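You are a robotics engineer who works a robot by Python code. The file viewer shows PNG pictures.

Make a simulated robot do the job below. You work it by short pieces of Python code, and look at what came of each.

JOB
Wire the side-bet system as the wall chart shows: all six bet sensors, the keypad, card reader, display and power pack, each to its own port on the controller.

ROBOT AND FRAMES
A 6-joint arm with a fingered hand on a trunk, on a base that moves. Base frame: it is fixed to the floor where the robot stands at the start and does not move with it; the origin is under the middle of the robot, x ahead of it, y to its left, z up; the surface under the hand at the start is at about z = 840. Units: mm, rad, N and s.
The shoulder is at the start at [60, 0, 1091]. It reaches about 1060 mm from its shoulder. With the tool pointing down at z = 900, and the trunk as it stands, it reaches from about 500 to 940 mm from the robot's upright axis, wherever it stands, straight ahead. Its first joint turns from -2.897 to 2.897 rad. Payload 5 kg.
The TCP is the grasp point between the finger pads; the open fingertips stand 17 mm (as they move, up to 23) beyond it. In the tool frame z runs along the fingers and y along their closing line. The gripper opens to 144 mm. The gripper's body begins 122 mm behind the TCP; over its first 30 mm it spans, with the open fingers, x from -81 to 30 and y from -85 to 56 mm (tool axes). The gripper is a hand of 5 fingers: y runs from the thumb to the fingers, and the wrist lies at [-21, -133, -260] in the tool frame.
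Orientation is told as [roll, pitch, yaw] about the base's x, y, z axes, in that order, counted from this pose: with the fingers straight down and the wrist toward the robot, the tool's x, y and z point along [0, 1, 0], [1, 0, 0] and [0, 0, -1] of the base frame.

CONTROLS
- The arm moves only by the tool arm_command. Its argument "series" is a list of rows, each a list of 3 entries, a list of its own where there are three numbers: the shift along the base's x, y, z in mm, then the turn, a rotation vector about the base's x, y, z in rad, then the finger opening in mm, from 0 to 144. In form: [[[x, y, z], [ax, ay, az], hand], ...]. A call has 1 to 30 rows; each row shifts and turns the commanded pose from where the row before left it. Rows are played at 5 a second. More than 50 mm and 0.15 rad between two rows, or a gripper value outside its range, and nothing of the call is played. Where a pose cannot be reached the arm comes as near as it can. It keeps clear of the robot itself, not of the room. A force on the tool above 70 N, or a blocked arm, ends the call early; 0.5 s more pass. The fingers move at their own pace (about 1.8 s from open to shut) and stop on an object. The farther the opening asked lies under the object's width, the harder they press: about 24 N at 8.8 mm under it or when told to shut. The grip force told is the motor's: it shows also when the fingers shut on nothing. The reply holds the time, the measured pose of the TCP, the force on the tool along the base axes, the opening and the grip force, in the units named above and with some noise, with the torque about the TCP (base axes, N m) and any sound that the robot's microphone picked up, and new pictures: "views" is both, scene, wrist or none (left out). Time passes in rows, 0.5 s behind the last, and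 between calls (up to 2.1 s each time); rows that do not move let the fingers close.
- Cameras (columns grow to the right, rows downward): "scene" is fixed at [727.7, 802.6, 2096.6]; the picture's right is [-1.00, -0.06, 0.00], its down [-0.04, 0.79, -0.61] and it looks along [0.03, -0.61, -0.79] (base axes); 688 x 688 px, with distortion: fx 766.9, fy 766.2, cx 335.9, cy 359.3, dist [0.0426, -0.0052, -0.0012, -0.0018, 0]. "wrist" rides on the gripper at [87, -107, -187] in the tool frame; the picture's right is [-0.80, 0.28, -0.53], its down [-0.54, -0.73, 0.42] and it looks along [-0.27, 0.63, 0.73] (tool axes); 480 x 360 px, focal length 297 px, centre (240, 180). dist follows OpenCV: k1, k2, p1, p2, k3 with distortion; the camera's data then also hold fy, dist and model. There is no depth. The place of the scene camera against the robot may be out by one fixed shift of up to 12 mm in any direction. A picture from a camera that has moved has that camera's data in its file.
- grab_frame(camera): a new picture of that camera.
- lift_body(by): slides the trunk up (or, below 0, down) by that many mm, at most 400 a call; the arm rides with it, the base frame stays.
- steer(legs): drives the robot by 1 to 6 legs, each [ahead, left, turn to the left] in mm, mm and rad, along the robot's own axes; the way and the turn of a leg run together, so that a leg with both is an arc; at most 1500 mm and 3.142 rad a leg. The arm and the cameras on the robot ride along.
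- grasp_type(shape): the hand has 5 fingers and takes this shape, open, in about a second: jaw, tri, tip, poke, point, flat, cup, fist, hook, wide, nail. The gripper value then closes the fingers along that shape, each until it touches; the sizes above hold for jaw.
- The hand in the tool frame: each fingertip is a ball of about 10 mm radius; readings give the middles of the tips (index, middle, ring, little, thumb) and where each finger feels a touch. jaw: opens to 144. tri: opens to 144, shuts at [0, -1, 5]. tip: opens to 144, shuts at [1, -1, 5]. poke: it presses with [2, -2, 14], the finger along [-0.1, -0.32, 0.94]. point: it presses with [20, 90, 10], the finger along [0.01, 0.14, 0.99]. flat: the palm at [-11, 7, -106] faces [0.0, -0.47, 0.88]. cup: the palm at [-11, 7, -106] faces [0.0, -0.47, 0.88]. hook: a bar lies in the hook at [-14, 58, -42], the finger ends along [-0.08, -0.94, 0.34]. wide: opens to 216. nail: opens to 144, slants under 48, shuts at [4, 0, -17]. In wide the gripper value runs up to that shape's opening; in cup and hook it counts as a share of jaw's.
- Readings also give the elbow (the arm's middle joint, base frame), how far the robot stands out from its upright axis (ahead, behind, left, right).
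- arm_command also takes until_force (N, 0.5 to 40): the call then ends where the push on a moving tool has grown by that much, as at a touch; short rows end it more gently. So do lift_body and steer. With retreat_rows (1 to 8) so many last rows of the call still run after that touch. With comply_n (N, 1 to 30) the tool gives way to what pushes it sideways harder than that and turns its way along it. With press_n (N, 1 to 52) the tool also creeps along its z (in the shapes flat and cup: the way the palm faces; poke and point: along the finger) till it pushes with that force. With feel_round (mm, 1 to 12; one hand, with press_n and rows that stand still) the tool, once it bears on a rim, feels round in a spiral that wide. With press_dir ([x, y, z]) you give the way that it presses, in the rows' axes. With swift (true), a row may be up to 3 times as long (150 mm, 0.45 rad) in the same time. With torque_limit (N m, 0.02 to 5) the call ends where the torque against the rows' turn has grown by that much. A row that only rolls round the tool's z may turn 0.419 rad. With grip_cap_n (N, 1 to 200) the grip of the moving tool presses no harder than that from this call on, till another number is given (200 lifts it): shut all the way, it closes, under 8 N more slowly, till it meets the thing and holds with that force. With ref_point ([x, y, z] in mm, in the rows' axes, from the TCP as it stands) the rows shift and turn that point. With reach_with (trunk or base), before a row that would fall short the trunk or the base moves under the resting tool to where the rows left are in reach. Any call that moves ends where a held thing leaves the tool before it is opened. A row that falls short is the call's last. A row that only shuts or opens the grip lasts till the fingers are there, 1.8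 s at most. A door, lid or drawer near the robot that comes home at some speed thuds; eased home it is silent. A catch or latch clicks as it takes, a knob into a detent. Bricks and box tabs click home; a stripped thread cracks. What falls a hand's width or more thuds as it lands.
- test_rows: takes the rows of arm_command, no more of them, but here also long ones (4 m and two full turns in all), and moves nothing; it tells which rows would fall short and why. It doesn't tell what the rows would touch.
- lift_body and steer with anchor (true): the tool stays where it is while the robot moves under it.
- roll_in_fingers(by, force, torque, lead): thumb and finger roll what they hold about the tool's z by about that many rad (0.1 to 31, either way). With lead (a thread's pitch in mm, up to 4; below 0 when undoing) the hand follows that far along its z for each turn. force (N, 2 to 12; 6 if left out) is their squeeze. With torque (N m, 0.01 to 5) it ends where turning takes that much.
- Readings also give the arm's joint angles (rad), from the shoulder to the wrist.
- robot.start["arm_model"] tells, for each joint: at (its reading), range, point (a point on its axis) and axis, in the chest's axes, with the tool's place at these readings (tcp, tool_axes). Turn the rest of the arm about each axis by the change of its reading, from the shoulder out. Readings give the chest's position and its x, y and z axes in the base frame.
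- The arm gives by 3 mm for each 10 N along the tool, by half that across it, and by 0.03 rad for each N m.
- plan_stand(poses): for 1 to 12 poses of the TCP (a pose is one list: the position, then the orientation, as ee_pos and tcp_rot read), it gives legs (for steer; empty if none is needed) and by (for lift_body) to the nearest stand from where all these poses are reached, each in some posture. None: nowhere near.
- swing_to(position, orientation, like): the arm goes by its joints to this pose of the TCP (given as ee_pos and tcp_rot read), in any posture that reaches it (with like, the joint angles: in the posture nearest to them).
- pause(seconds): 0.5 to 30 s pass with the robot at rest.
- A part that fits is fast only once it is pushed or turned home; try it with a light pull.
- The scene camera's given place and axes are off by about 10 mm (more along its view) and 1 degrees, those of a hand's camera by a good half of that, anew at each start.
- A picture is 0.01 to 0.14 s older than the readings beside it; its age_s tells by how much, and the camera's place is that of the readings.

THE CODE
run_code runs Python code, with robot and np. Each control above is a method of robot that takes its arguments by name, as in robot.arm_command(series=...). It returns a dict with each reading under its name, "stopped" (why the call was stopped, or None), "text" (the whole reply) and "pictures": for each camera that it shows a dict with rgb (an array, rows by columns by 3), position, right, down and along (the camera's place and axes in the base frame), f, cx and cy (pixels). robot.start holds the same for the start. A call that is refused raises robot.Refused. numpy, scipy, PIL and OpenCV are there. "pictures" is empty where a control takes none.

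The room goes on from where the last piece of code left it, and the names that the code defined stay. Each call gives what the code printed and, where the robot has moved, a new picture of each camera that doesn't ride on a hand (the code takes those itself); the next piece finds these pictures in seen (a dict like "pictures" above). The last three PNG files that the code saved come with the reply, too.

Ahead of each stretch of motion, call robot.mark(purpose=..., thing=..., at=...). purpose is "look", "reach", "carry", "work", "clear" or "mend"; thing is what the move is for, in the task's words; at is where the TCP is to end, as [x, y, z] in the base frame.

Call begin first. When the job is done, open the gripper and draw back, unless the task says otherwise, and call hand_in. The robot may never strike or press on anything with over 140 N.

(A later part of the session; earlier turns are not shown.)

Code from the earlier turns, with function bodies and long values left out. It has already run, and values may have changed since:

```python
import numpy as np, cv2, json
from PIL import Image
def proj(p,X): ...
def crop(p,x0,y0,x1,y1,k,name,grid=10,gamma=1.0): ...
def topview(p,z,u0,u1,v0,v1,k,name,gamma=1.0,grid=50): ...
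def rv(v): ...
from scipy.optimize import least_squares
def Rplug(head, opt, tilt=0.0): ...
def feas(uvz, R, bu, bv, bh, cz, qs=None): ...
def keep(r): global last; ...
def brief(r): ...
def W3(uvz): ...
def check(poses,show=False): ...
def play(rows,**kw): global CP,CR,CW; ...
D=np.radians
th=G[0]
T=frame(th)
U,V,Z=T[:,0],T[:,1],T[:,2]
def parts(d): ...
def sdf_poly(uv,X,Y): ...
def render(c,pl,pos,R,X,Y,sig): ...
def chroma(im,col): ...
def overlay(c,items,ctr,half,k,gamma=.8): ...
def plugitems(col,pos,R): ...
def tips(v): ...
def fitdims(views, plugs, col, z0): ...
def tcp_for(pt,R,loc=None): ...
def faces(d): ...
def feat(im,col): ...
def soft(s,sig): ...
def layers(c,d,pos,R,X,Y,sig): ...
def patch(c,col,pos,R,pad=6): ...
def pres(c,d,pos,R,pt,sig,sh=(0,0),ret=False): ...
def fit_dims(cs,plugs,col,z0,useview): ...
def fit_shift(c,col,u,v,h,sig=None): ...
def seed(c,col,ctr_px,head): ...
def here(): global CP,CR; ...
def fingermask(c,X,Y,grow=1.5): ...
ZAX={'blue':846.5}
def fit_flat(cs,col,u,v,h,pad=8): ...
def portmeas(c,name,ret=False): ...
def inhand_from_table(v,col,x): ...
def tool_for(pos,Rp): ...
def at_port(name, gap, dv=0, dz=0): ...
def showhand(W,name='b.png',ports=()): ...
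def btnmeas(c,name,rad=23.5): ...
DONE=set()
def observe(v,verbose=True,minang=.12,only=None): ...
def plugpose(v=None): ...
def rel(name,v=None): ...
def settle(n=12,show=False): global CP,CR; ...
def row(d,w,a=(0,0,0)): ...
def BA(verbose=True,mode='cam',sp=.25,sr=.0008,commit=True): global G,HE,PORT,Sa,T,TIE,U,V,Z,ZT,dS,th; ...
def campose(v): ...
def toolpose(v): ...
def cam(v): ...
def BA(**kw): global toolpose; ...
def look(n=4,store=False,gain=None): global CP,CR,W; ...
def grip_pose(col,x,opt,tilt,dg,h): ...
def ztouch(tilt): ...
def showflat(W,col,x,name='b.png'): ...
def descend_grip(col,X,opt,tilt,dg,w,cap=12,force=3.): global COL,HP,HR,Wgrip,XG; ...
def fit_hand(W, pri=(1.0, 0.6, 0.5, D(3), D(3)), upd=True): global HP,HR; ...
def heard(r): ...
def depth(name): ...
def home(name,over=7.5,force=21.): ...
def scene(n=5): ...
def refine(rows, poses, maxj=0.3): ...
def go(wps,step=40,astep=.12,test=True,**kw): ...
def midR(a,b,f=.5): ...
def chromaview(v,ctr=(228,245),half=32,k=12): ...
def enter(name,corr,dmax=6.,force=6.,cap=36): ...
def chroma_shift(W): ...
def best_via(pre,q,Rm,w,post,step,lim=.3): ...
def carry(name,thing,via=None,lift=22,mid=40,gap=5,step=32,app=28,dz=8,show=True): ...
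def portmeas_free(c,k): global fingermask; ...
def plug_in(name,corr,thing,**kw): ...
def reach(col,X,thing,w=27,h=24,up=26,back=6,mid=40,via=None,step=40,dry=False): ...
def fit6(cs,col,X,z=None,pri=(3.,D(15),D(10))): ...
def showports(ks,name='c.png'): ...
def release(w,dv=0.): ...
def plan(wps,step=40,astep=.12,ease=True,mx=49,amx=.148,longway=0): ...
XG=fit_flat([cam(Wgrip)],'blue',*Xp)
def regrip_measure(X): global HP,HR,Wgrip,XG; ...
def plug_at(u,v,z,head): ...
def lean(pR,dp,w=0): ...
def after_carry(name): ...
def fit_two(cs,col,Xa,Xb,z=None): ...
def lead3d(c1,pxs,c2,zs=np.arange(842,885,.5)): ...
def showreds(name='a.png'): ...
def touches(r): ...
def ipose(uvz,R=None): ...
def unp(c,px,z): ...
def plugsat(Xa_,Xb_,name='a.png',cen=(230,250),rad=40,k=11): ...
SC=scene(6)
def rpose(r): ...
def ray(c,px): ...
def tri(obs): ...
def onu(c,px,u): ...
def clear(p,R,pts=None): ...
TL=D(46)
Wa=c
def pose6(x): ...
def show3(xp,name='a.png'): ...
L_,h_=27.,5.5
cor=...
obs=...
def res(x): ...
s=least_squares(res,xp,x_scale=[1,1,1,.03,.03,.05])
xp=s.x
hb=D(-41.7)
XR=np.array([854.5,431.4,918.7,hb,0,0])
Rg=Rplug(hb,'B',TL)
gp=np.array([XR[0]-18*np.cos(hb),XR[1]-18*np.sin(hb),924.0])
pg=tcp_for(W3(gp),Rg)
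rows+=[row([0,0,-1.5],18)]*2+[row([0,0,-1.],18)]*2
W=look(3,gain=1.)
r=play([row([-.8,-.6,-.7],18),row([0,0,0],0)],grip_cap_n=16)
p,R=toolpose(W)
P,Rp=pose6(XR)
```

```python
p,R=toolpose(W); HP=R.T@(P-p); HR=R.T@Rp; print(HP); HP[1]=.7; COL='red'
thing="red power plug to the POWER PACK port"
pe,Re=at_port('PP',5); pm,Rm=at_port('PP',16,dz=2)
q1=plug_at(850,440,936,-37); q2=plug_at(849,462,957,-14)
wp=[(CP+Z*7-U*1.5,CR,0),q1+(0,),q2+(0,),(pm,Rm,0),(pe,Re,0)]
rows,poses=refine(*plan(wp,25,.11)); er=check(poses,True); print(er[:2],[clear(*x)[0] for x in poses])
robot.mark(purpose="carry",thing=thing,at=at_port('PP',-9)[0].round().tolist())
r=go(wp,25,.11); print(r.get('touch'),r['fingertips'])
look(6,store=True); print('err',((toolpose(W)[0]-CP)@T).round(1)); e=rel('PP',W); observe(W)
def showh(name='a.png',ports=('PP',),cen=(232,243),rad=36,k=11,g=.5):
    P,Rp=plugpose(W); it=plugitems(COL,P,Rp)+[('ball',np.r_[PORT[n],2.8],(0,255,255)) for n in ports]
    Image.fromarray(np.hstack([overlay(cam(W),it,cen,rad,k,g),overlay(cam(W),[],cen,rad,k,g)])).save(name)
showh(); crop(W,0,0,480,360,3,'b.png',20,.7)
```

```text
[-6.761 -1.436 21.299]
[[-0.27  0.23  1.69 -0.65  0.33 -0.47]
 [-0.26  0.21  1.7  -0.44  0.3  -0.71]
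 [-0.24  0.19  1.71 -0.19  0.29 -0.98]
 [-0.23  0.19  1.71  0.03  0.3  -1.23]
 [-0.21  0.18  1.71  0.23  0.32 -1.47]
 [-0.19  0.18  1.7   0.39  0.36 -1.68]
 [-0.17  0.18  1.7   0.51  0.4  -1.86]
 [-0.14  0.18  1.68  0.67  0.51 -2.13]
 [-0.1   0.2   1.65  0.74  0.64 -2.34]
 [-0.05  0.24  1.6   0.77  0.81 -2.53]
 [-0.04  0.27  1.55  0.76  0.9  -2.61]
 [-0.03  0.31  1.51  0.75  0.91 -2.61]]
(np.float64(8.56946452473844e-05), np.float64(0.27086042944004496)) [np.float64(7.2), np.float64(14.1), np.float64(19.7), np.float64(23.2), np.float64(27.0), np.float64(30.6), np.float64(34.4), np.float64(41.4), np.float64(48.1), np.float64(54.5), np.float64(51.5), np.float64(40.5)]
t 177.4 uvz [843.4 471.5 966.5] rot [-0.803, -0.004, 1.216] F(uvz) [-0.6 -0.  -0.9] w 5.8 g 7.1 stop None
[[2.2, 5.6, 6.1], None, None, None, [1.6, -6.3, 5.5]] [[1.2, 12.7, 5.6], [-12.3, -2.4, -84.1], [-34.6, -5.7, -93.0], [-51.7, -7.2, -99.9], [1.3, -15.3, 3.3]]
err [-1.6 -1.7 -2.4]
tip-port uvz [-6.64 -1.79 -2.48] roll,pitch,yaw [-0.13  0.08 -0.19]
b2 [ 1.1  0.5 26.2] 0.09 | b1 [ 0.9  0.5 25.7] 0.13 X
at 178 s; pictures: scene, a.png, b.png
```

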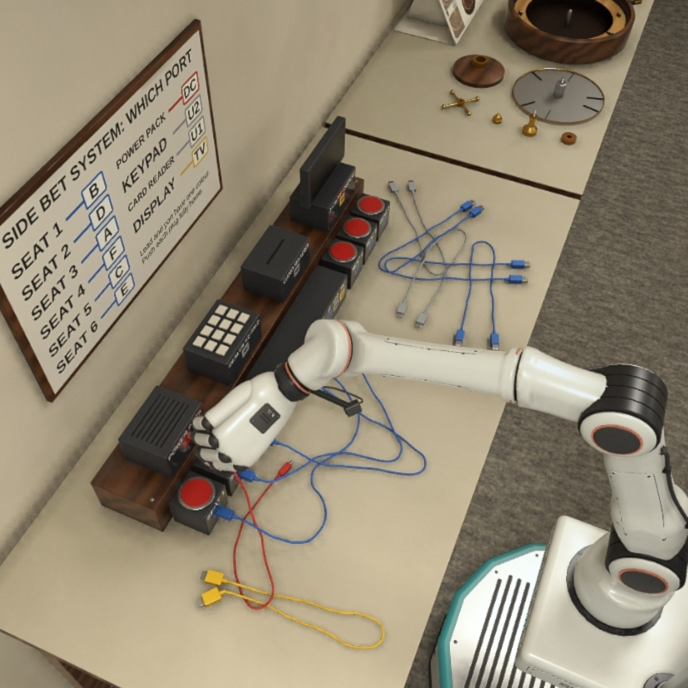

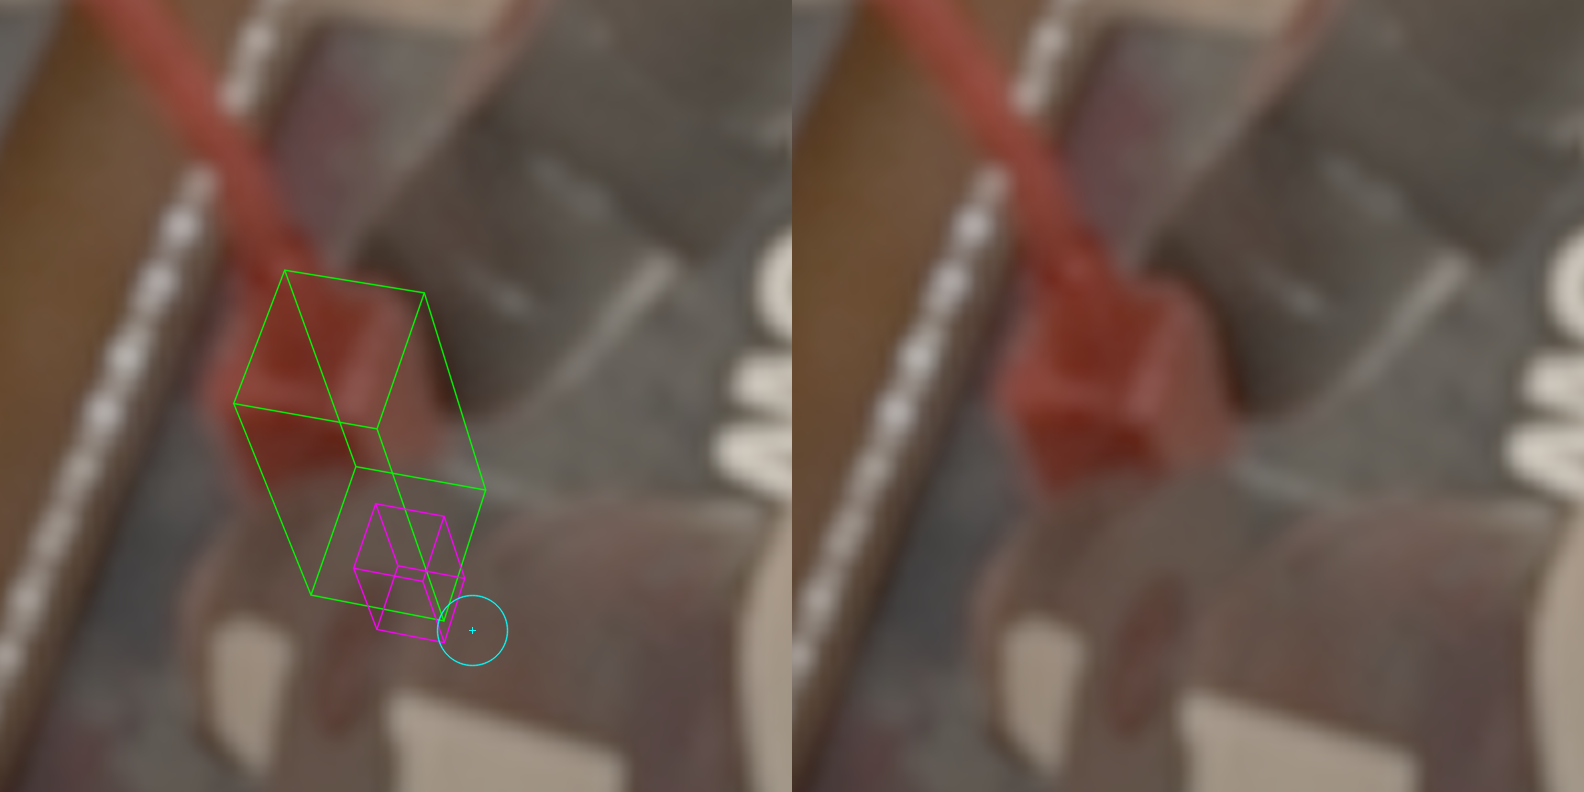

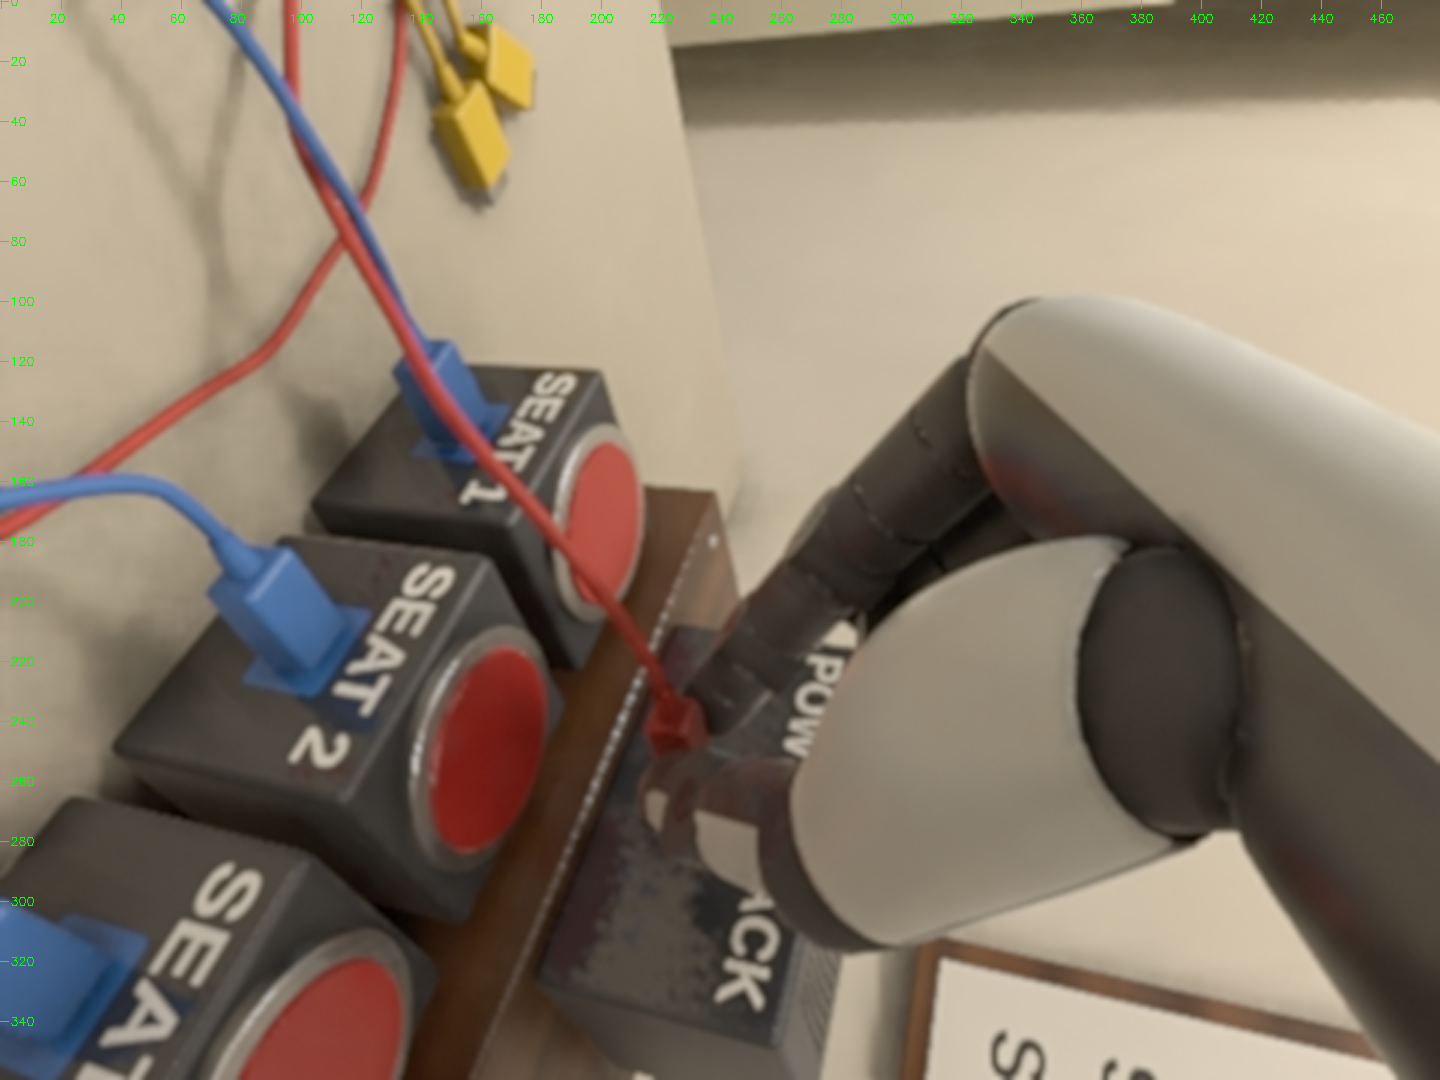

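```python
f=feat(cam(W)['f32'],'red') if 'f32' in cam(W) else None
im=np.clip(cv2.resize(f[207:279,196:268],None,fx=11,fy=11,interpolation=cv2.INTER_CUBIC)/np.percentile(f[230:250,215:235],90)*255,0,255).astype(np.uint8); Image.fromarray(im).save('a.png')
```

```text
at 178 s; pictures: a.png
```

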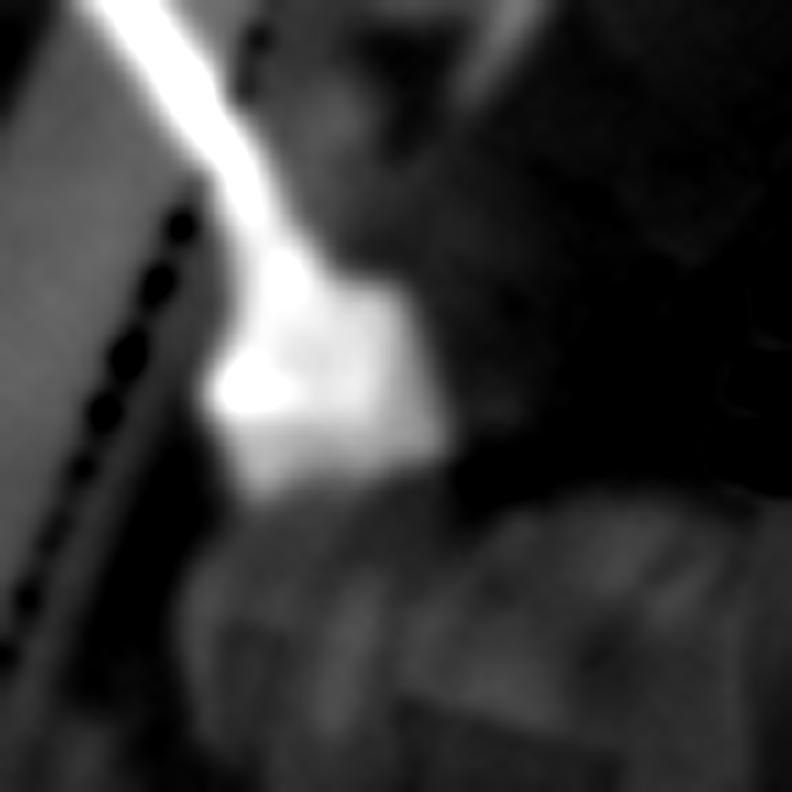

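```python
HP=HP-HR[:,2]*1.35; HP[1]=.3; e=rel('PP',W)
robot.mark(purpose="work",thing=thing,at=at_port('PP',-9.5)[0].round().tolist())
r,e=enter('PP',(-.85*e[1],-.85*e[2]),dmax=5.5,force=5.,cap=22); print(r.get('touch')); showh()
```

```text
tip-port uvz [-6.65 -2.19 -3.83] roll,pitch,yaw [-0.13  0.08 -0.19]
t 179.4 uvz [854.5 475.7 969. ] rot [-0.805, -0.009, 1.213] F(uvz) [ 0.7  0.7 -0.5] w 5.9 g 17.8 stop stopped in row 5: the force on the tool changed by as much as was asked; the commanded pose now lies on the row's line, as far along as the tool got
depth [ 4.3  1.3 -0.4] []
[[2.2, 6.5, 5.8], None, None, None, [1.4, -5.5, 5.3]]
at 179 s; pictures: scene, a.png
```

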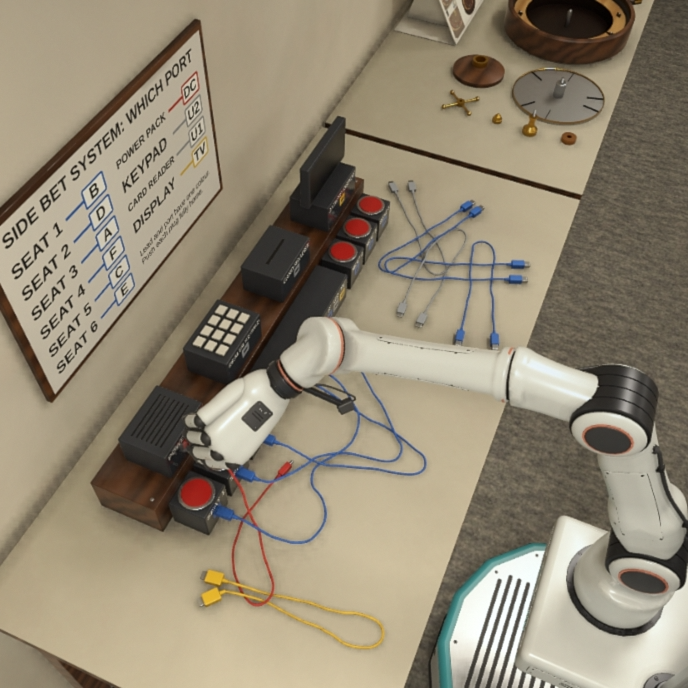

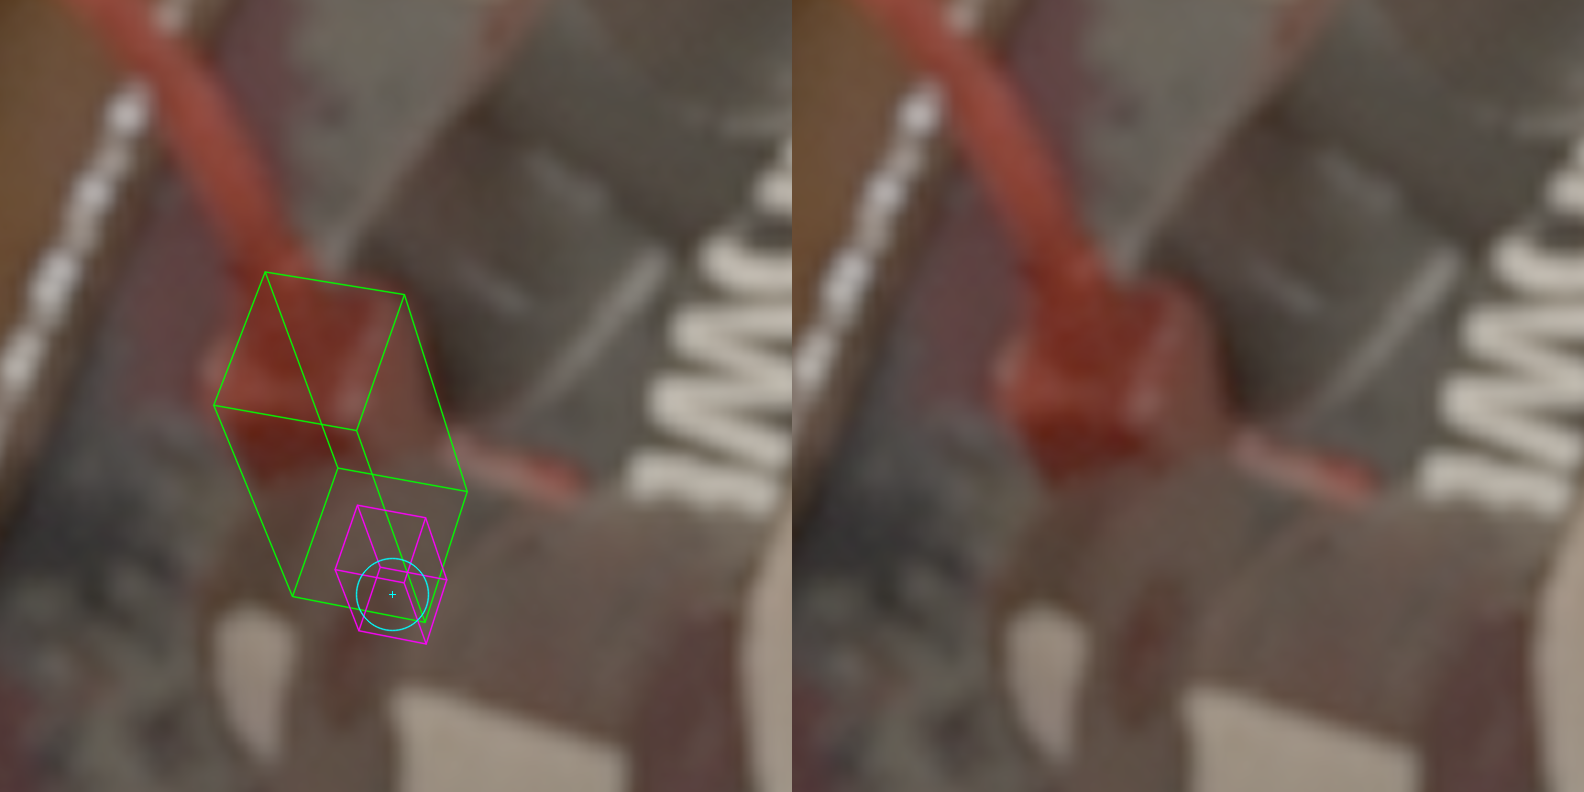

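```python
n=9.5+6-4.3; rows=[row([n/5,-.6,0],0)]+[row([n/5,0,0],0)]*4
r=play(rows,until_force=19.); brief(r); look(4,gain=1.); print('depth',depth('PP').round(1),heard(r),r.get('touch')); showh()
```

```text
t 180.8 uvz [861.1 474.5 969.2] rot [-0.799, -0.008, 1.214] F(uvz) [-9.3  0.6  0.3] w 5.2 g 21.7 stop None
depth [10.9  0.3 -0.1] ['heard: snap'] [[1.5, 6.8, 5.8], None, None, None, [1.2, -4.9, 3.7]]
at 181 s; pictures: scene, a.png
```

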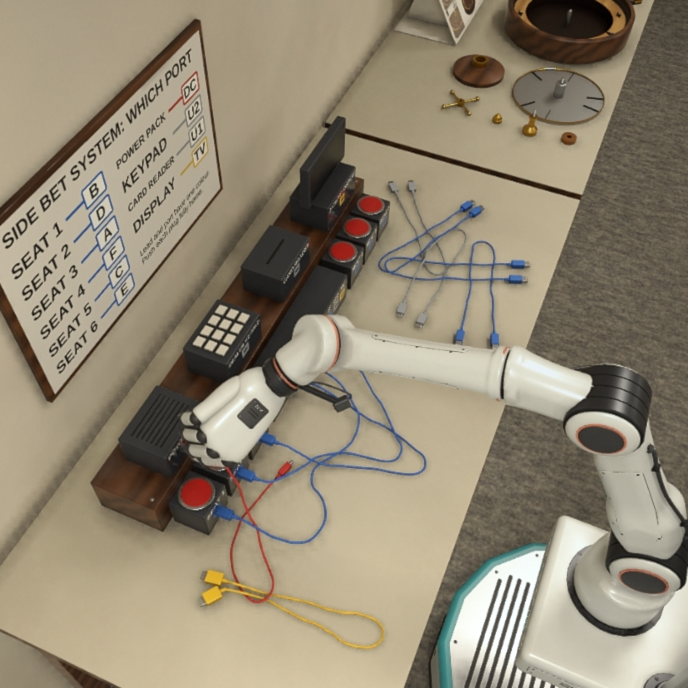

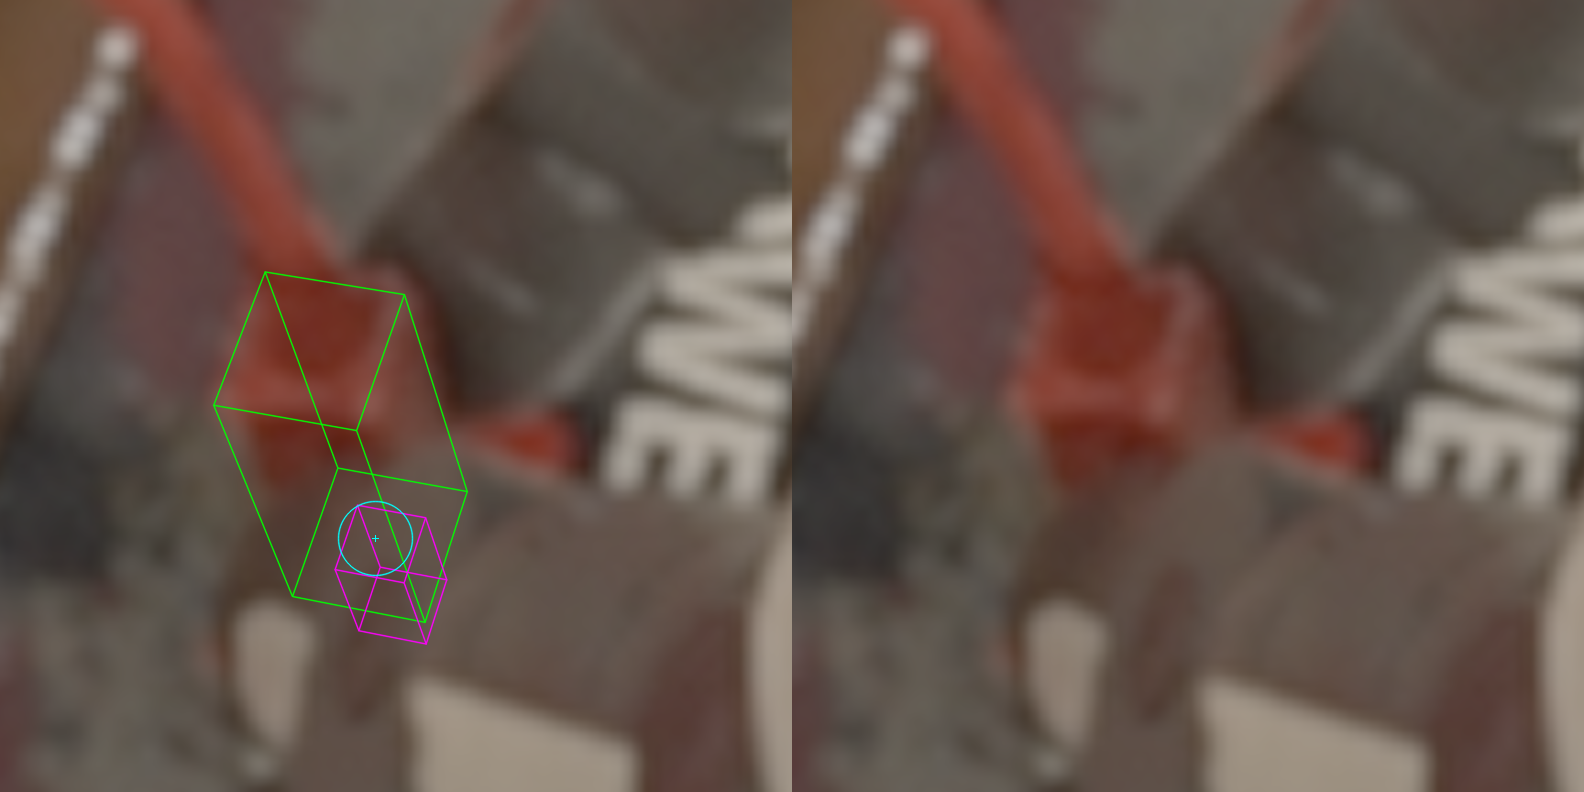

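```python
DONE.add('PP')
SC=scene(8); topview(SC,846,620,820,520,720,6,'a.png',grid=10)
W=look(6); crop(W,110,0,210,90,9,'b.png',10,.8)
for nm,X in(('ya',(771,635,D(4))),('yb',(752,672,D(45)))):
    x=fit_flat([SC],'yellow',*X); print(nm,x[:2].round(1),np.degrees(x[2]).round(1))
x=fit_flat([SC],'red',734,389,D(-101)); print('red a',x[:2].round(1),np.degrees(x[2]).round(1))
topview(SC,846,660,820,340,500,6,'c.png',grid=10)
```

```text
ya [766.5 634.7] 10.2
yb [750.5 669.7] 52.4
red a [732.8 391.5] -106.0
at 181 s; pictures: a.png, b.png, c.png
```

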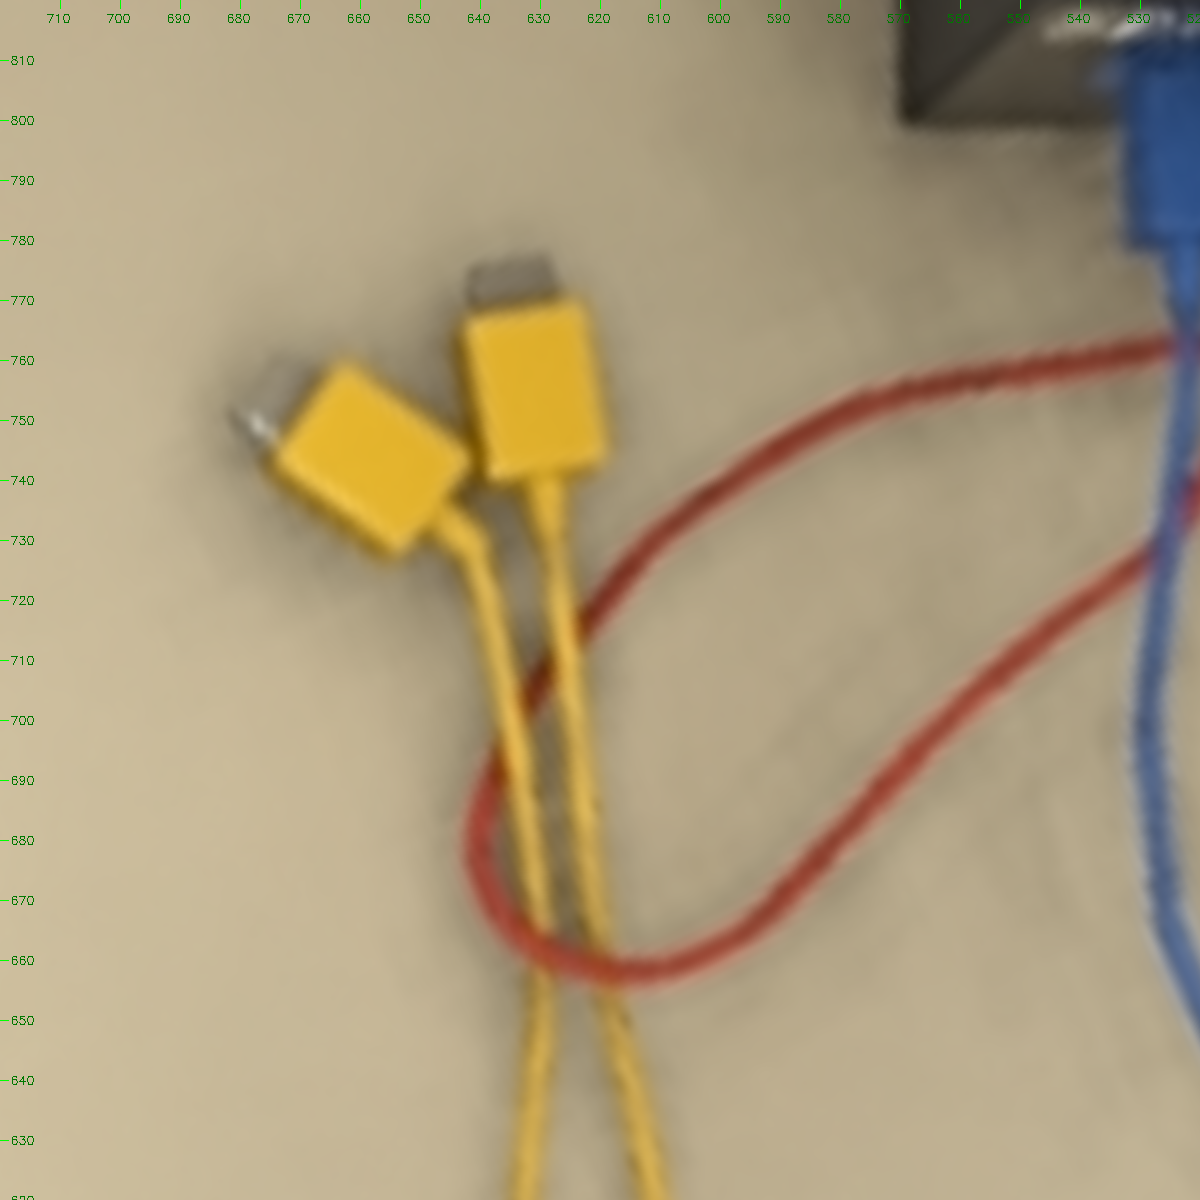

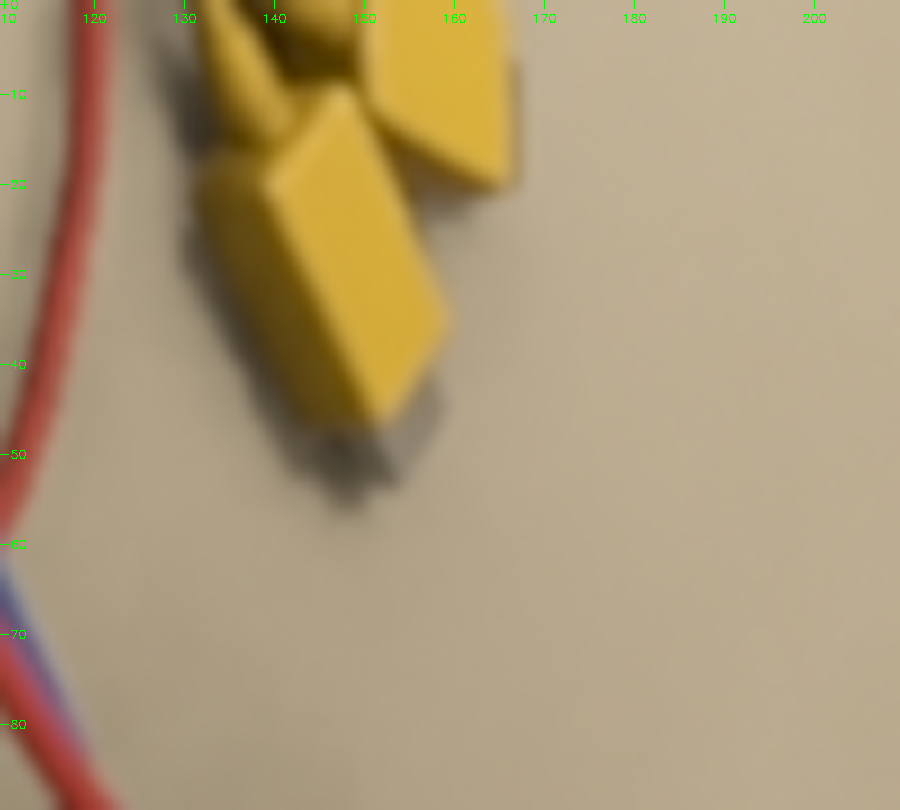

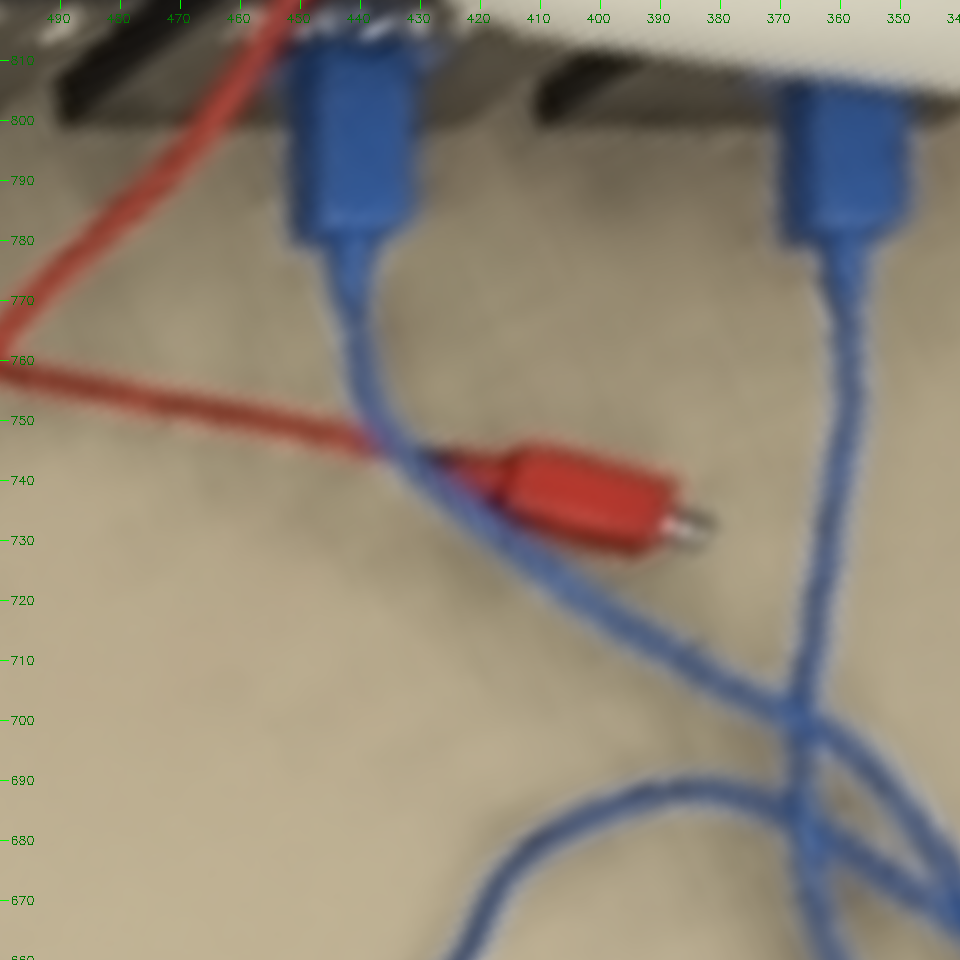

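```python
robot.mark(purpose="clear",thing="red power plug in the POWER PACK",at=(CP+Z*25-U*15).round().tolist())
release(22)
Xy=np.array([766.5,634.7,D(10.2)]); OPT='B'; TL=D(4); DG=-6
pg,Rg=grip_pose('yellow',Xy,OPT,TL,DG,ztouch(TL)+24); pg=pg-Rg[:,1]*2
robot.mark(purpose="reach",thing="yellow display plug",at=grip_pose('yellow',Xy,OPT,TL,10,ztouch(TL))[0].round().tolist())
Rm=Rplug(D(5),'B',D(24))
wp=[(CP+Z*24-U*8,CR,26),(tcp_for(W3([803,555,975]),Rm),Rm,28),(pg+Z*35-V*8,midR(Rg,Rplug(D(10),'B',D(12))),28),(pg,Rg,28)]
rows,poses=refine(*plan(wp,40)); er=check(poses,True); print(er[:2],min(clear(*x) for x in poses))
Rk=Rplug(D(-105),'B',TL); print(feas(tcp_for(W3([575,402,853]),Rk)@T,Rk,57,317.5,th,900))
```

```text
t 182.4 uvz [859.7 475.  969.9] rot [-0.806, -0.005, 1.214] F(uvz) [-0.4  0.2  0. ] w 23.8 g 0.0 stop None
None
[[-0.04  0.32  1.44  0.69  0.94 -2.54]
 [-0.05  0.31  1.43  0.64  0.97 -2.49]
 [-0.09  0.35  1.35  0.51  1.09 -2.36]
 [-0.13  0.42  1.21  0.36  1.26 -2.25]
 [-0.17  0.51  1.07  0.26  1.42 -2.18]
 [-0.21  0.6   0.95  0.19  1.56 -2.14]
 [-0.25  0.71  0.84  0.14  1.67 -2.11]
 [-0.26  0.8   0.75  0.1   1.74 -2.09]
 [-0.27  0.85  0.72  0.1   1.76 -2.09]]
(np.float64(3.730714101153188e-05), np.float64(0.17211952139517717)) (np.float64(26.4), 'low', 14)
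(array([-0.338, -0.222,  0.   ,  2.222, -0.846,  0.833,  0.751]), np.float64(0.2856943837080584))
at 182 s; pictures: scene
```

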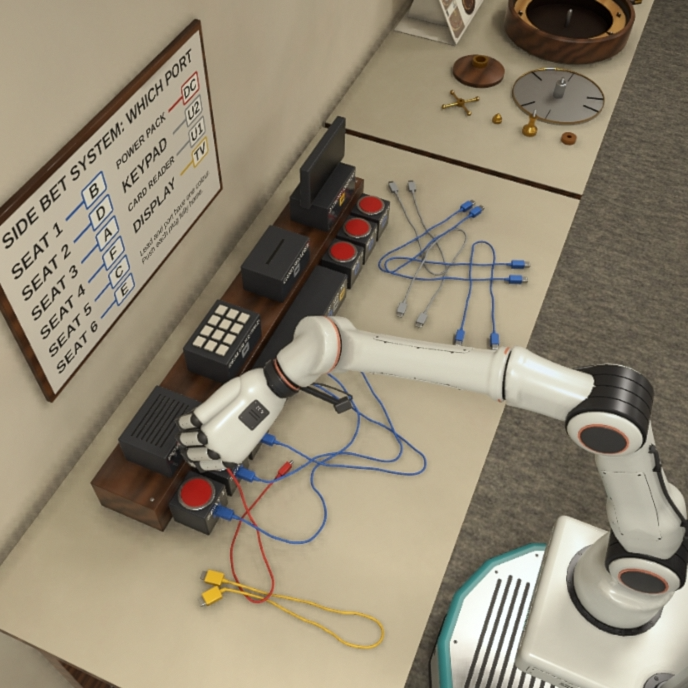

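```python
r=go(wp,40); print(r.get('touch'))
look(5,store=True); print('err',((toolpose(W)[0]-CP)@T).round(1),(tips(W)@T).round(1))
crop(W,0,0,480,360,3,'a.png',20,.7)
x6,_=fit6([cam(W),SC],'yellow',Xy,z=846.5); showflat(W,'yellow',x6[:3])
```

```text
t 185.3 uvz [774.1 634.8 881.1] rot [-0.072, 0.002, 1.4] F(uvz) [ 0.5 -0.  -0.2] w 27.4 g 0.1 stop None
None
err [ 0.9 -1.1 -1.1] [[768.7 655.7 874.4]
 [778.1 609.  876.6]]
6dof u,v [768.5 634.2] z 844.3 head,pitch,roll [8.8 1.5 3.1]
at 185 s; pictures: scene, a.png, b.png
```

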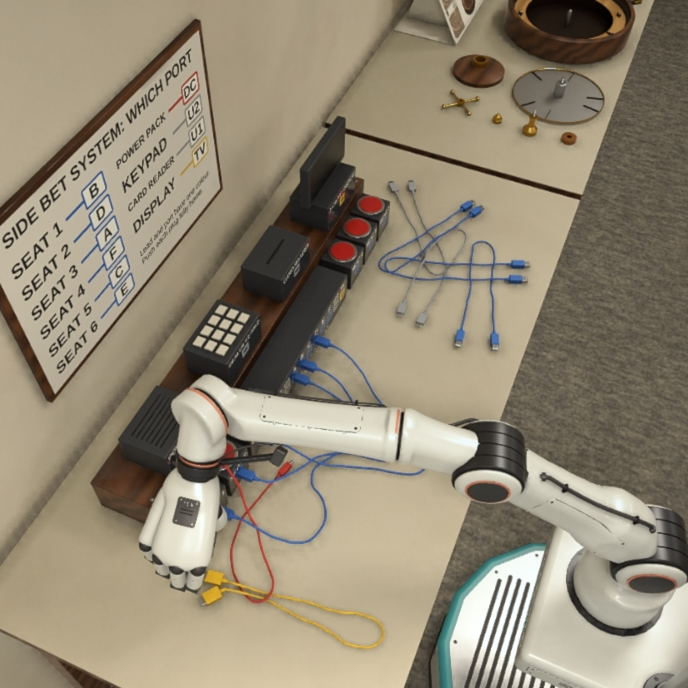

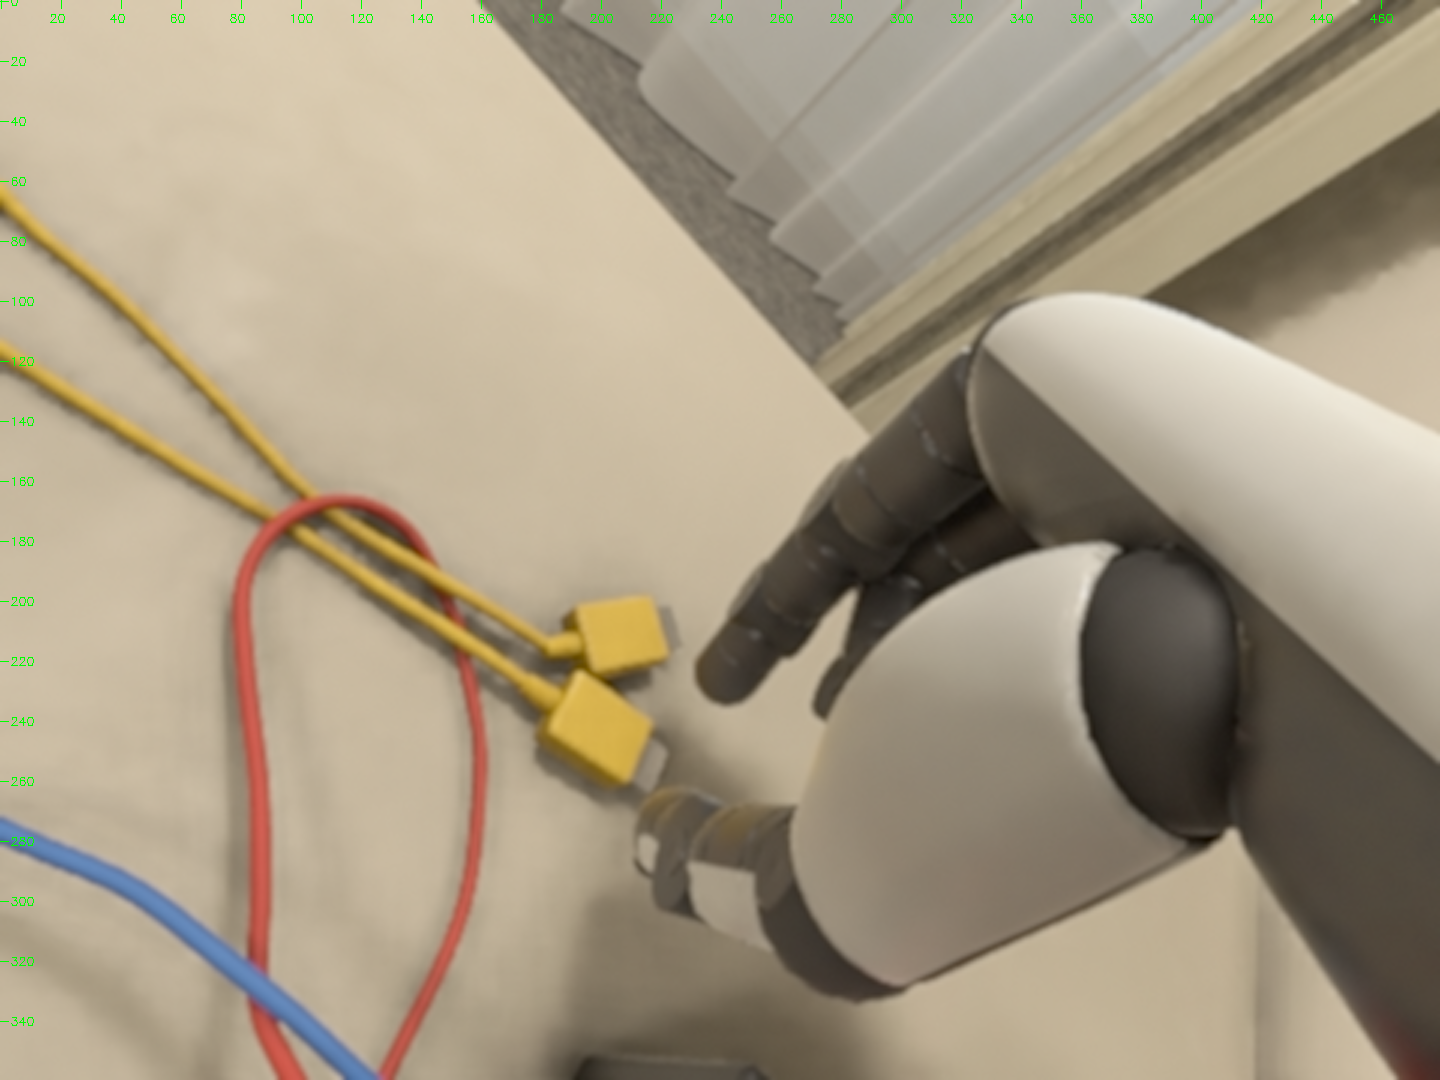

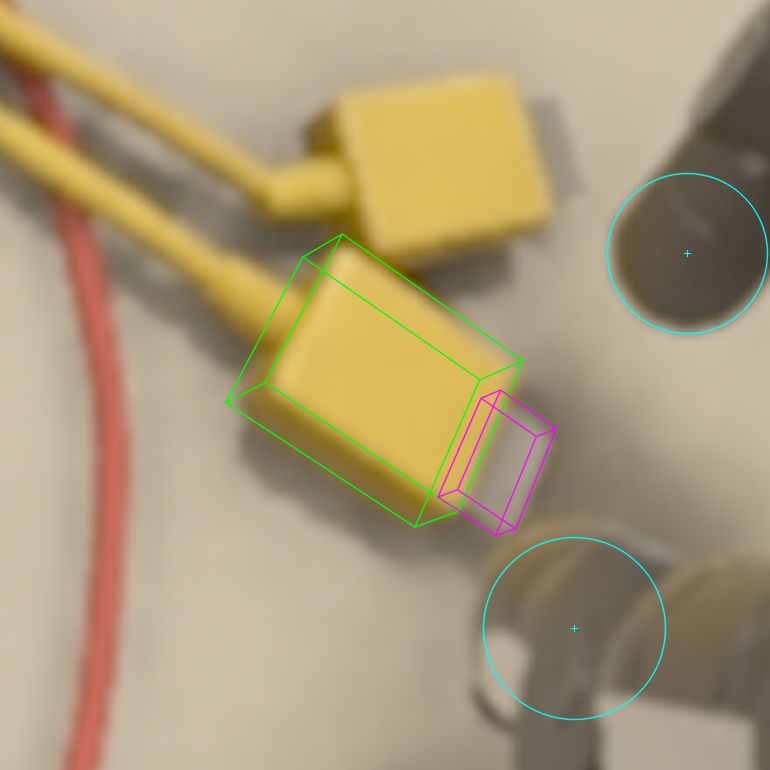

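```python
Xy=np.array([767,634.5,D(9.5)]); look(1,gain=.7); DG=11
p0,Rg=grip_pose('yellow',Xy,OPT,TL,-6,ztouch(TL)+3); p1,_=grip_pose('yellow',Xy,OPT,TL,DG,ztouch(TL)+2.5)
off=-Rg[:,1]*1.5
rows,_=plan([(p0+off+Z*6,Rg,27),(p0+off-Rg[:,0]*(-3),Rg,27),(p1+off,Rg,27)],step=10,astep=.08,ease=False)
rows+=[row([0,0,-2.5],27)]*3+[row([0,0,0],0)]
r=play(rows,until_force=3.5,retreat_rows=1,grip_cap_n=16); brief(r); print(r.get('touch'),r['fingertips'])
COL='yellow'; ZAX['yellow']=846.5; regrip_measure(Xy); print((tips(W)@T).round(1))
```

```text
t 188.0 uvz [756.3 634.5 857.9] rot [-0.072, 0.0, 1.385] F(uvz) [-0.7  0.6  2.9] w 14.0 g 3.3 stop stopped in row 8: the force on the tool changed by as much as was asked; the commanded pose now lies on the row's line, as far along as the tool got
[[3.1, 15.6, 13.2], None, None, None, [0.1, -11.3, 7.6]] [[1.0, 17.7, 7.5], [-12.5, -5.1, -67.6], [-35.5, -10.5, -78.4], [-52.0, -10.6, -87.9], [0.0, -21.6, 3.3]]
plug [765.173 632.415] 6.9 pinch z 853.4 HP [-8.216 -2.562 12.318] yaw in hand -2.8
[[752.4 650.8 850.6]
 [759.7 612.2 854.9]]
at 188 s; pictures: scene, b.png
```

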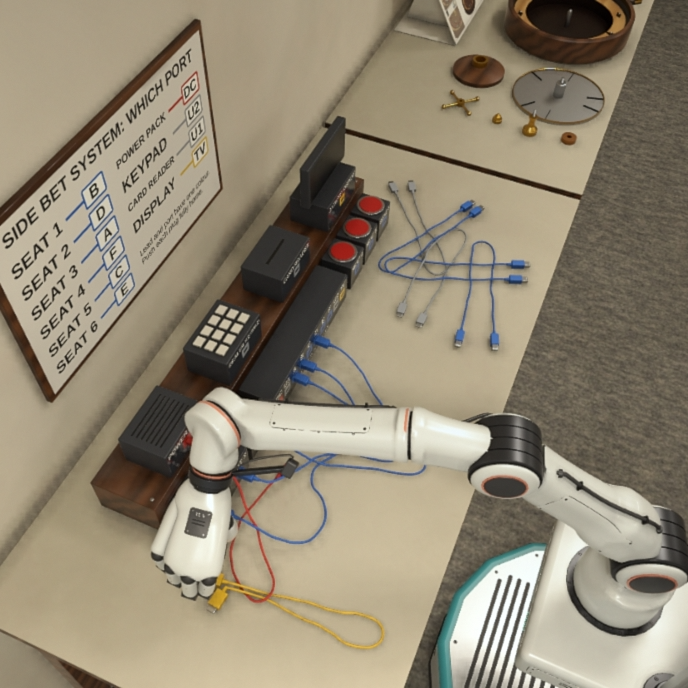

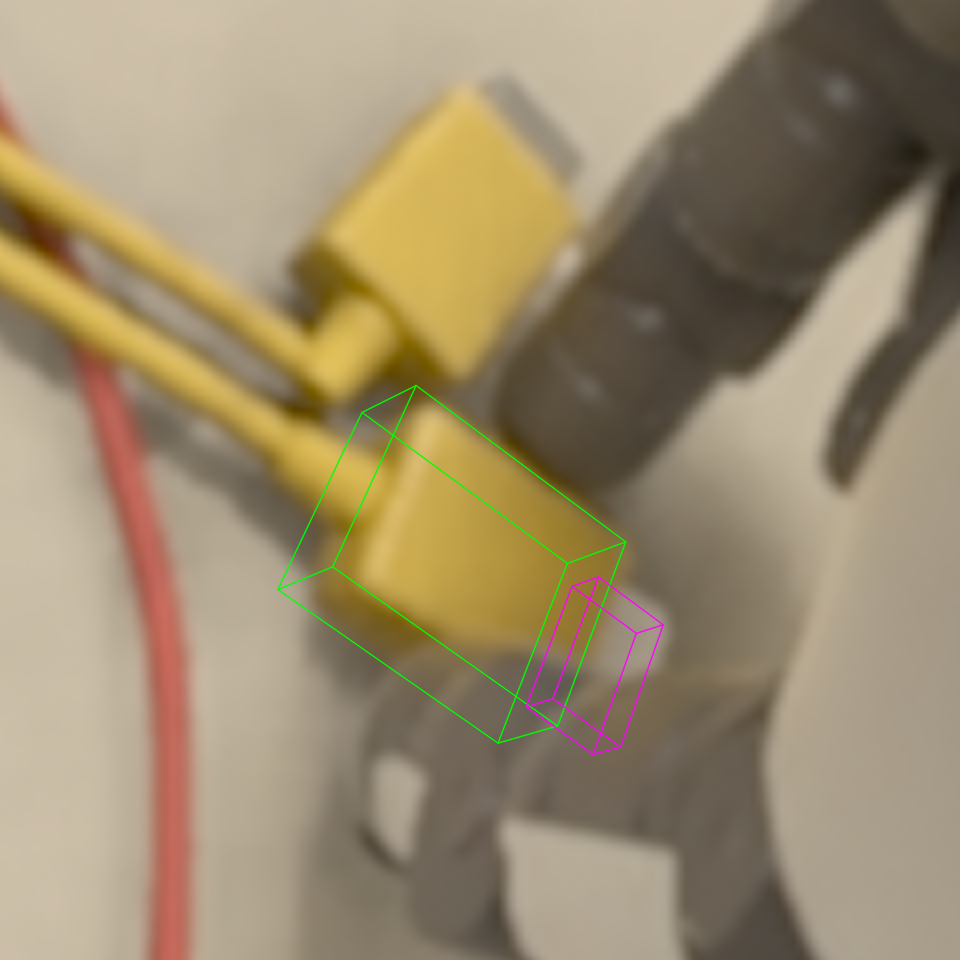

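```python
def rollrow(deg,piv,w,dz=0.):
    a=-D(deg)*CR[:,0]; pv=CR@np.array(piv,float); d=pv-rv(a)@pv+Z*dz
    return [d.tolist(),a.tolist(),float(w)]
r=play([rollrow(3.2,[1,17.7,7.5],0,-.3),row([0,0,0],0),row([0,0,0],0)],grip_cap_n=16); brief(r); print(r.get('touch'),r['fingertips'])
regrip_measure(XG); print((tips(W)@T).round(1))
def touchz():
    p,R=toolpose(W); return [((p+R@np.array(t))@T).round(1) for t in (last.get('touch') or []) if t]
print(touchz())
```

```text
t 189.1 uvz [755.2 631.9 858.7] rot [-0.068, -0.054, 1.384] F(uvz) [ 0.4 -0.9  4.2] w 17.5 g 16.1 stop None
[[1.2, 8.8, 5.2], None, None, None, [0.4, -14.1, 8.3]] [[0.1, 16.2, 4.8], [-11.8, -4.7, -80.7], [-35.5, -9.7, -91.4], [-51.7, -9.6, -98.5], [-0.1, -20.3, 4.1]]
plug [765.174 631.322] 9.5 pinch z 853.4 HP [-8.737 -2.208 12.265] yaw in hand -0.2
[[752.9 647.5 854.3]
 [759.2 611.6 853.1]]
[array([753.1, 640.1, 853.4]), array([758. , 617.9, 849.2])]
at 189 s; pictures: scene, b.png
```

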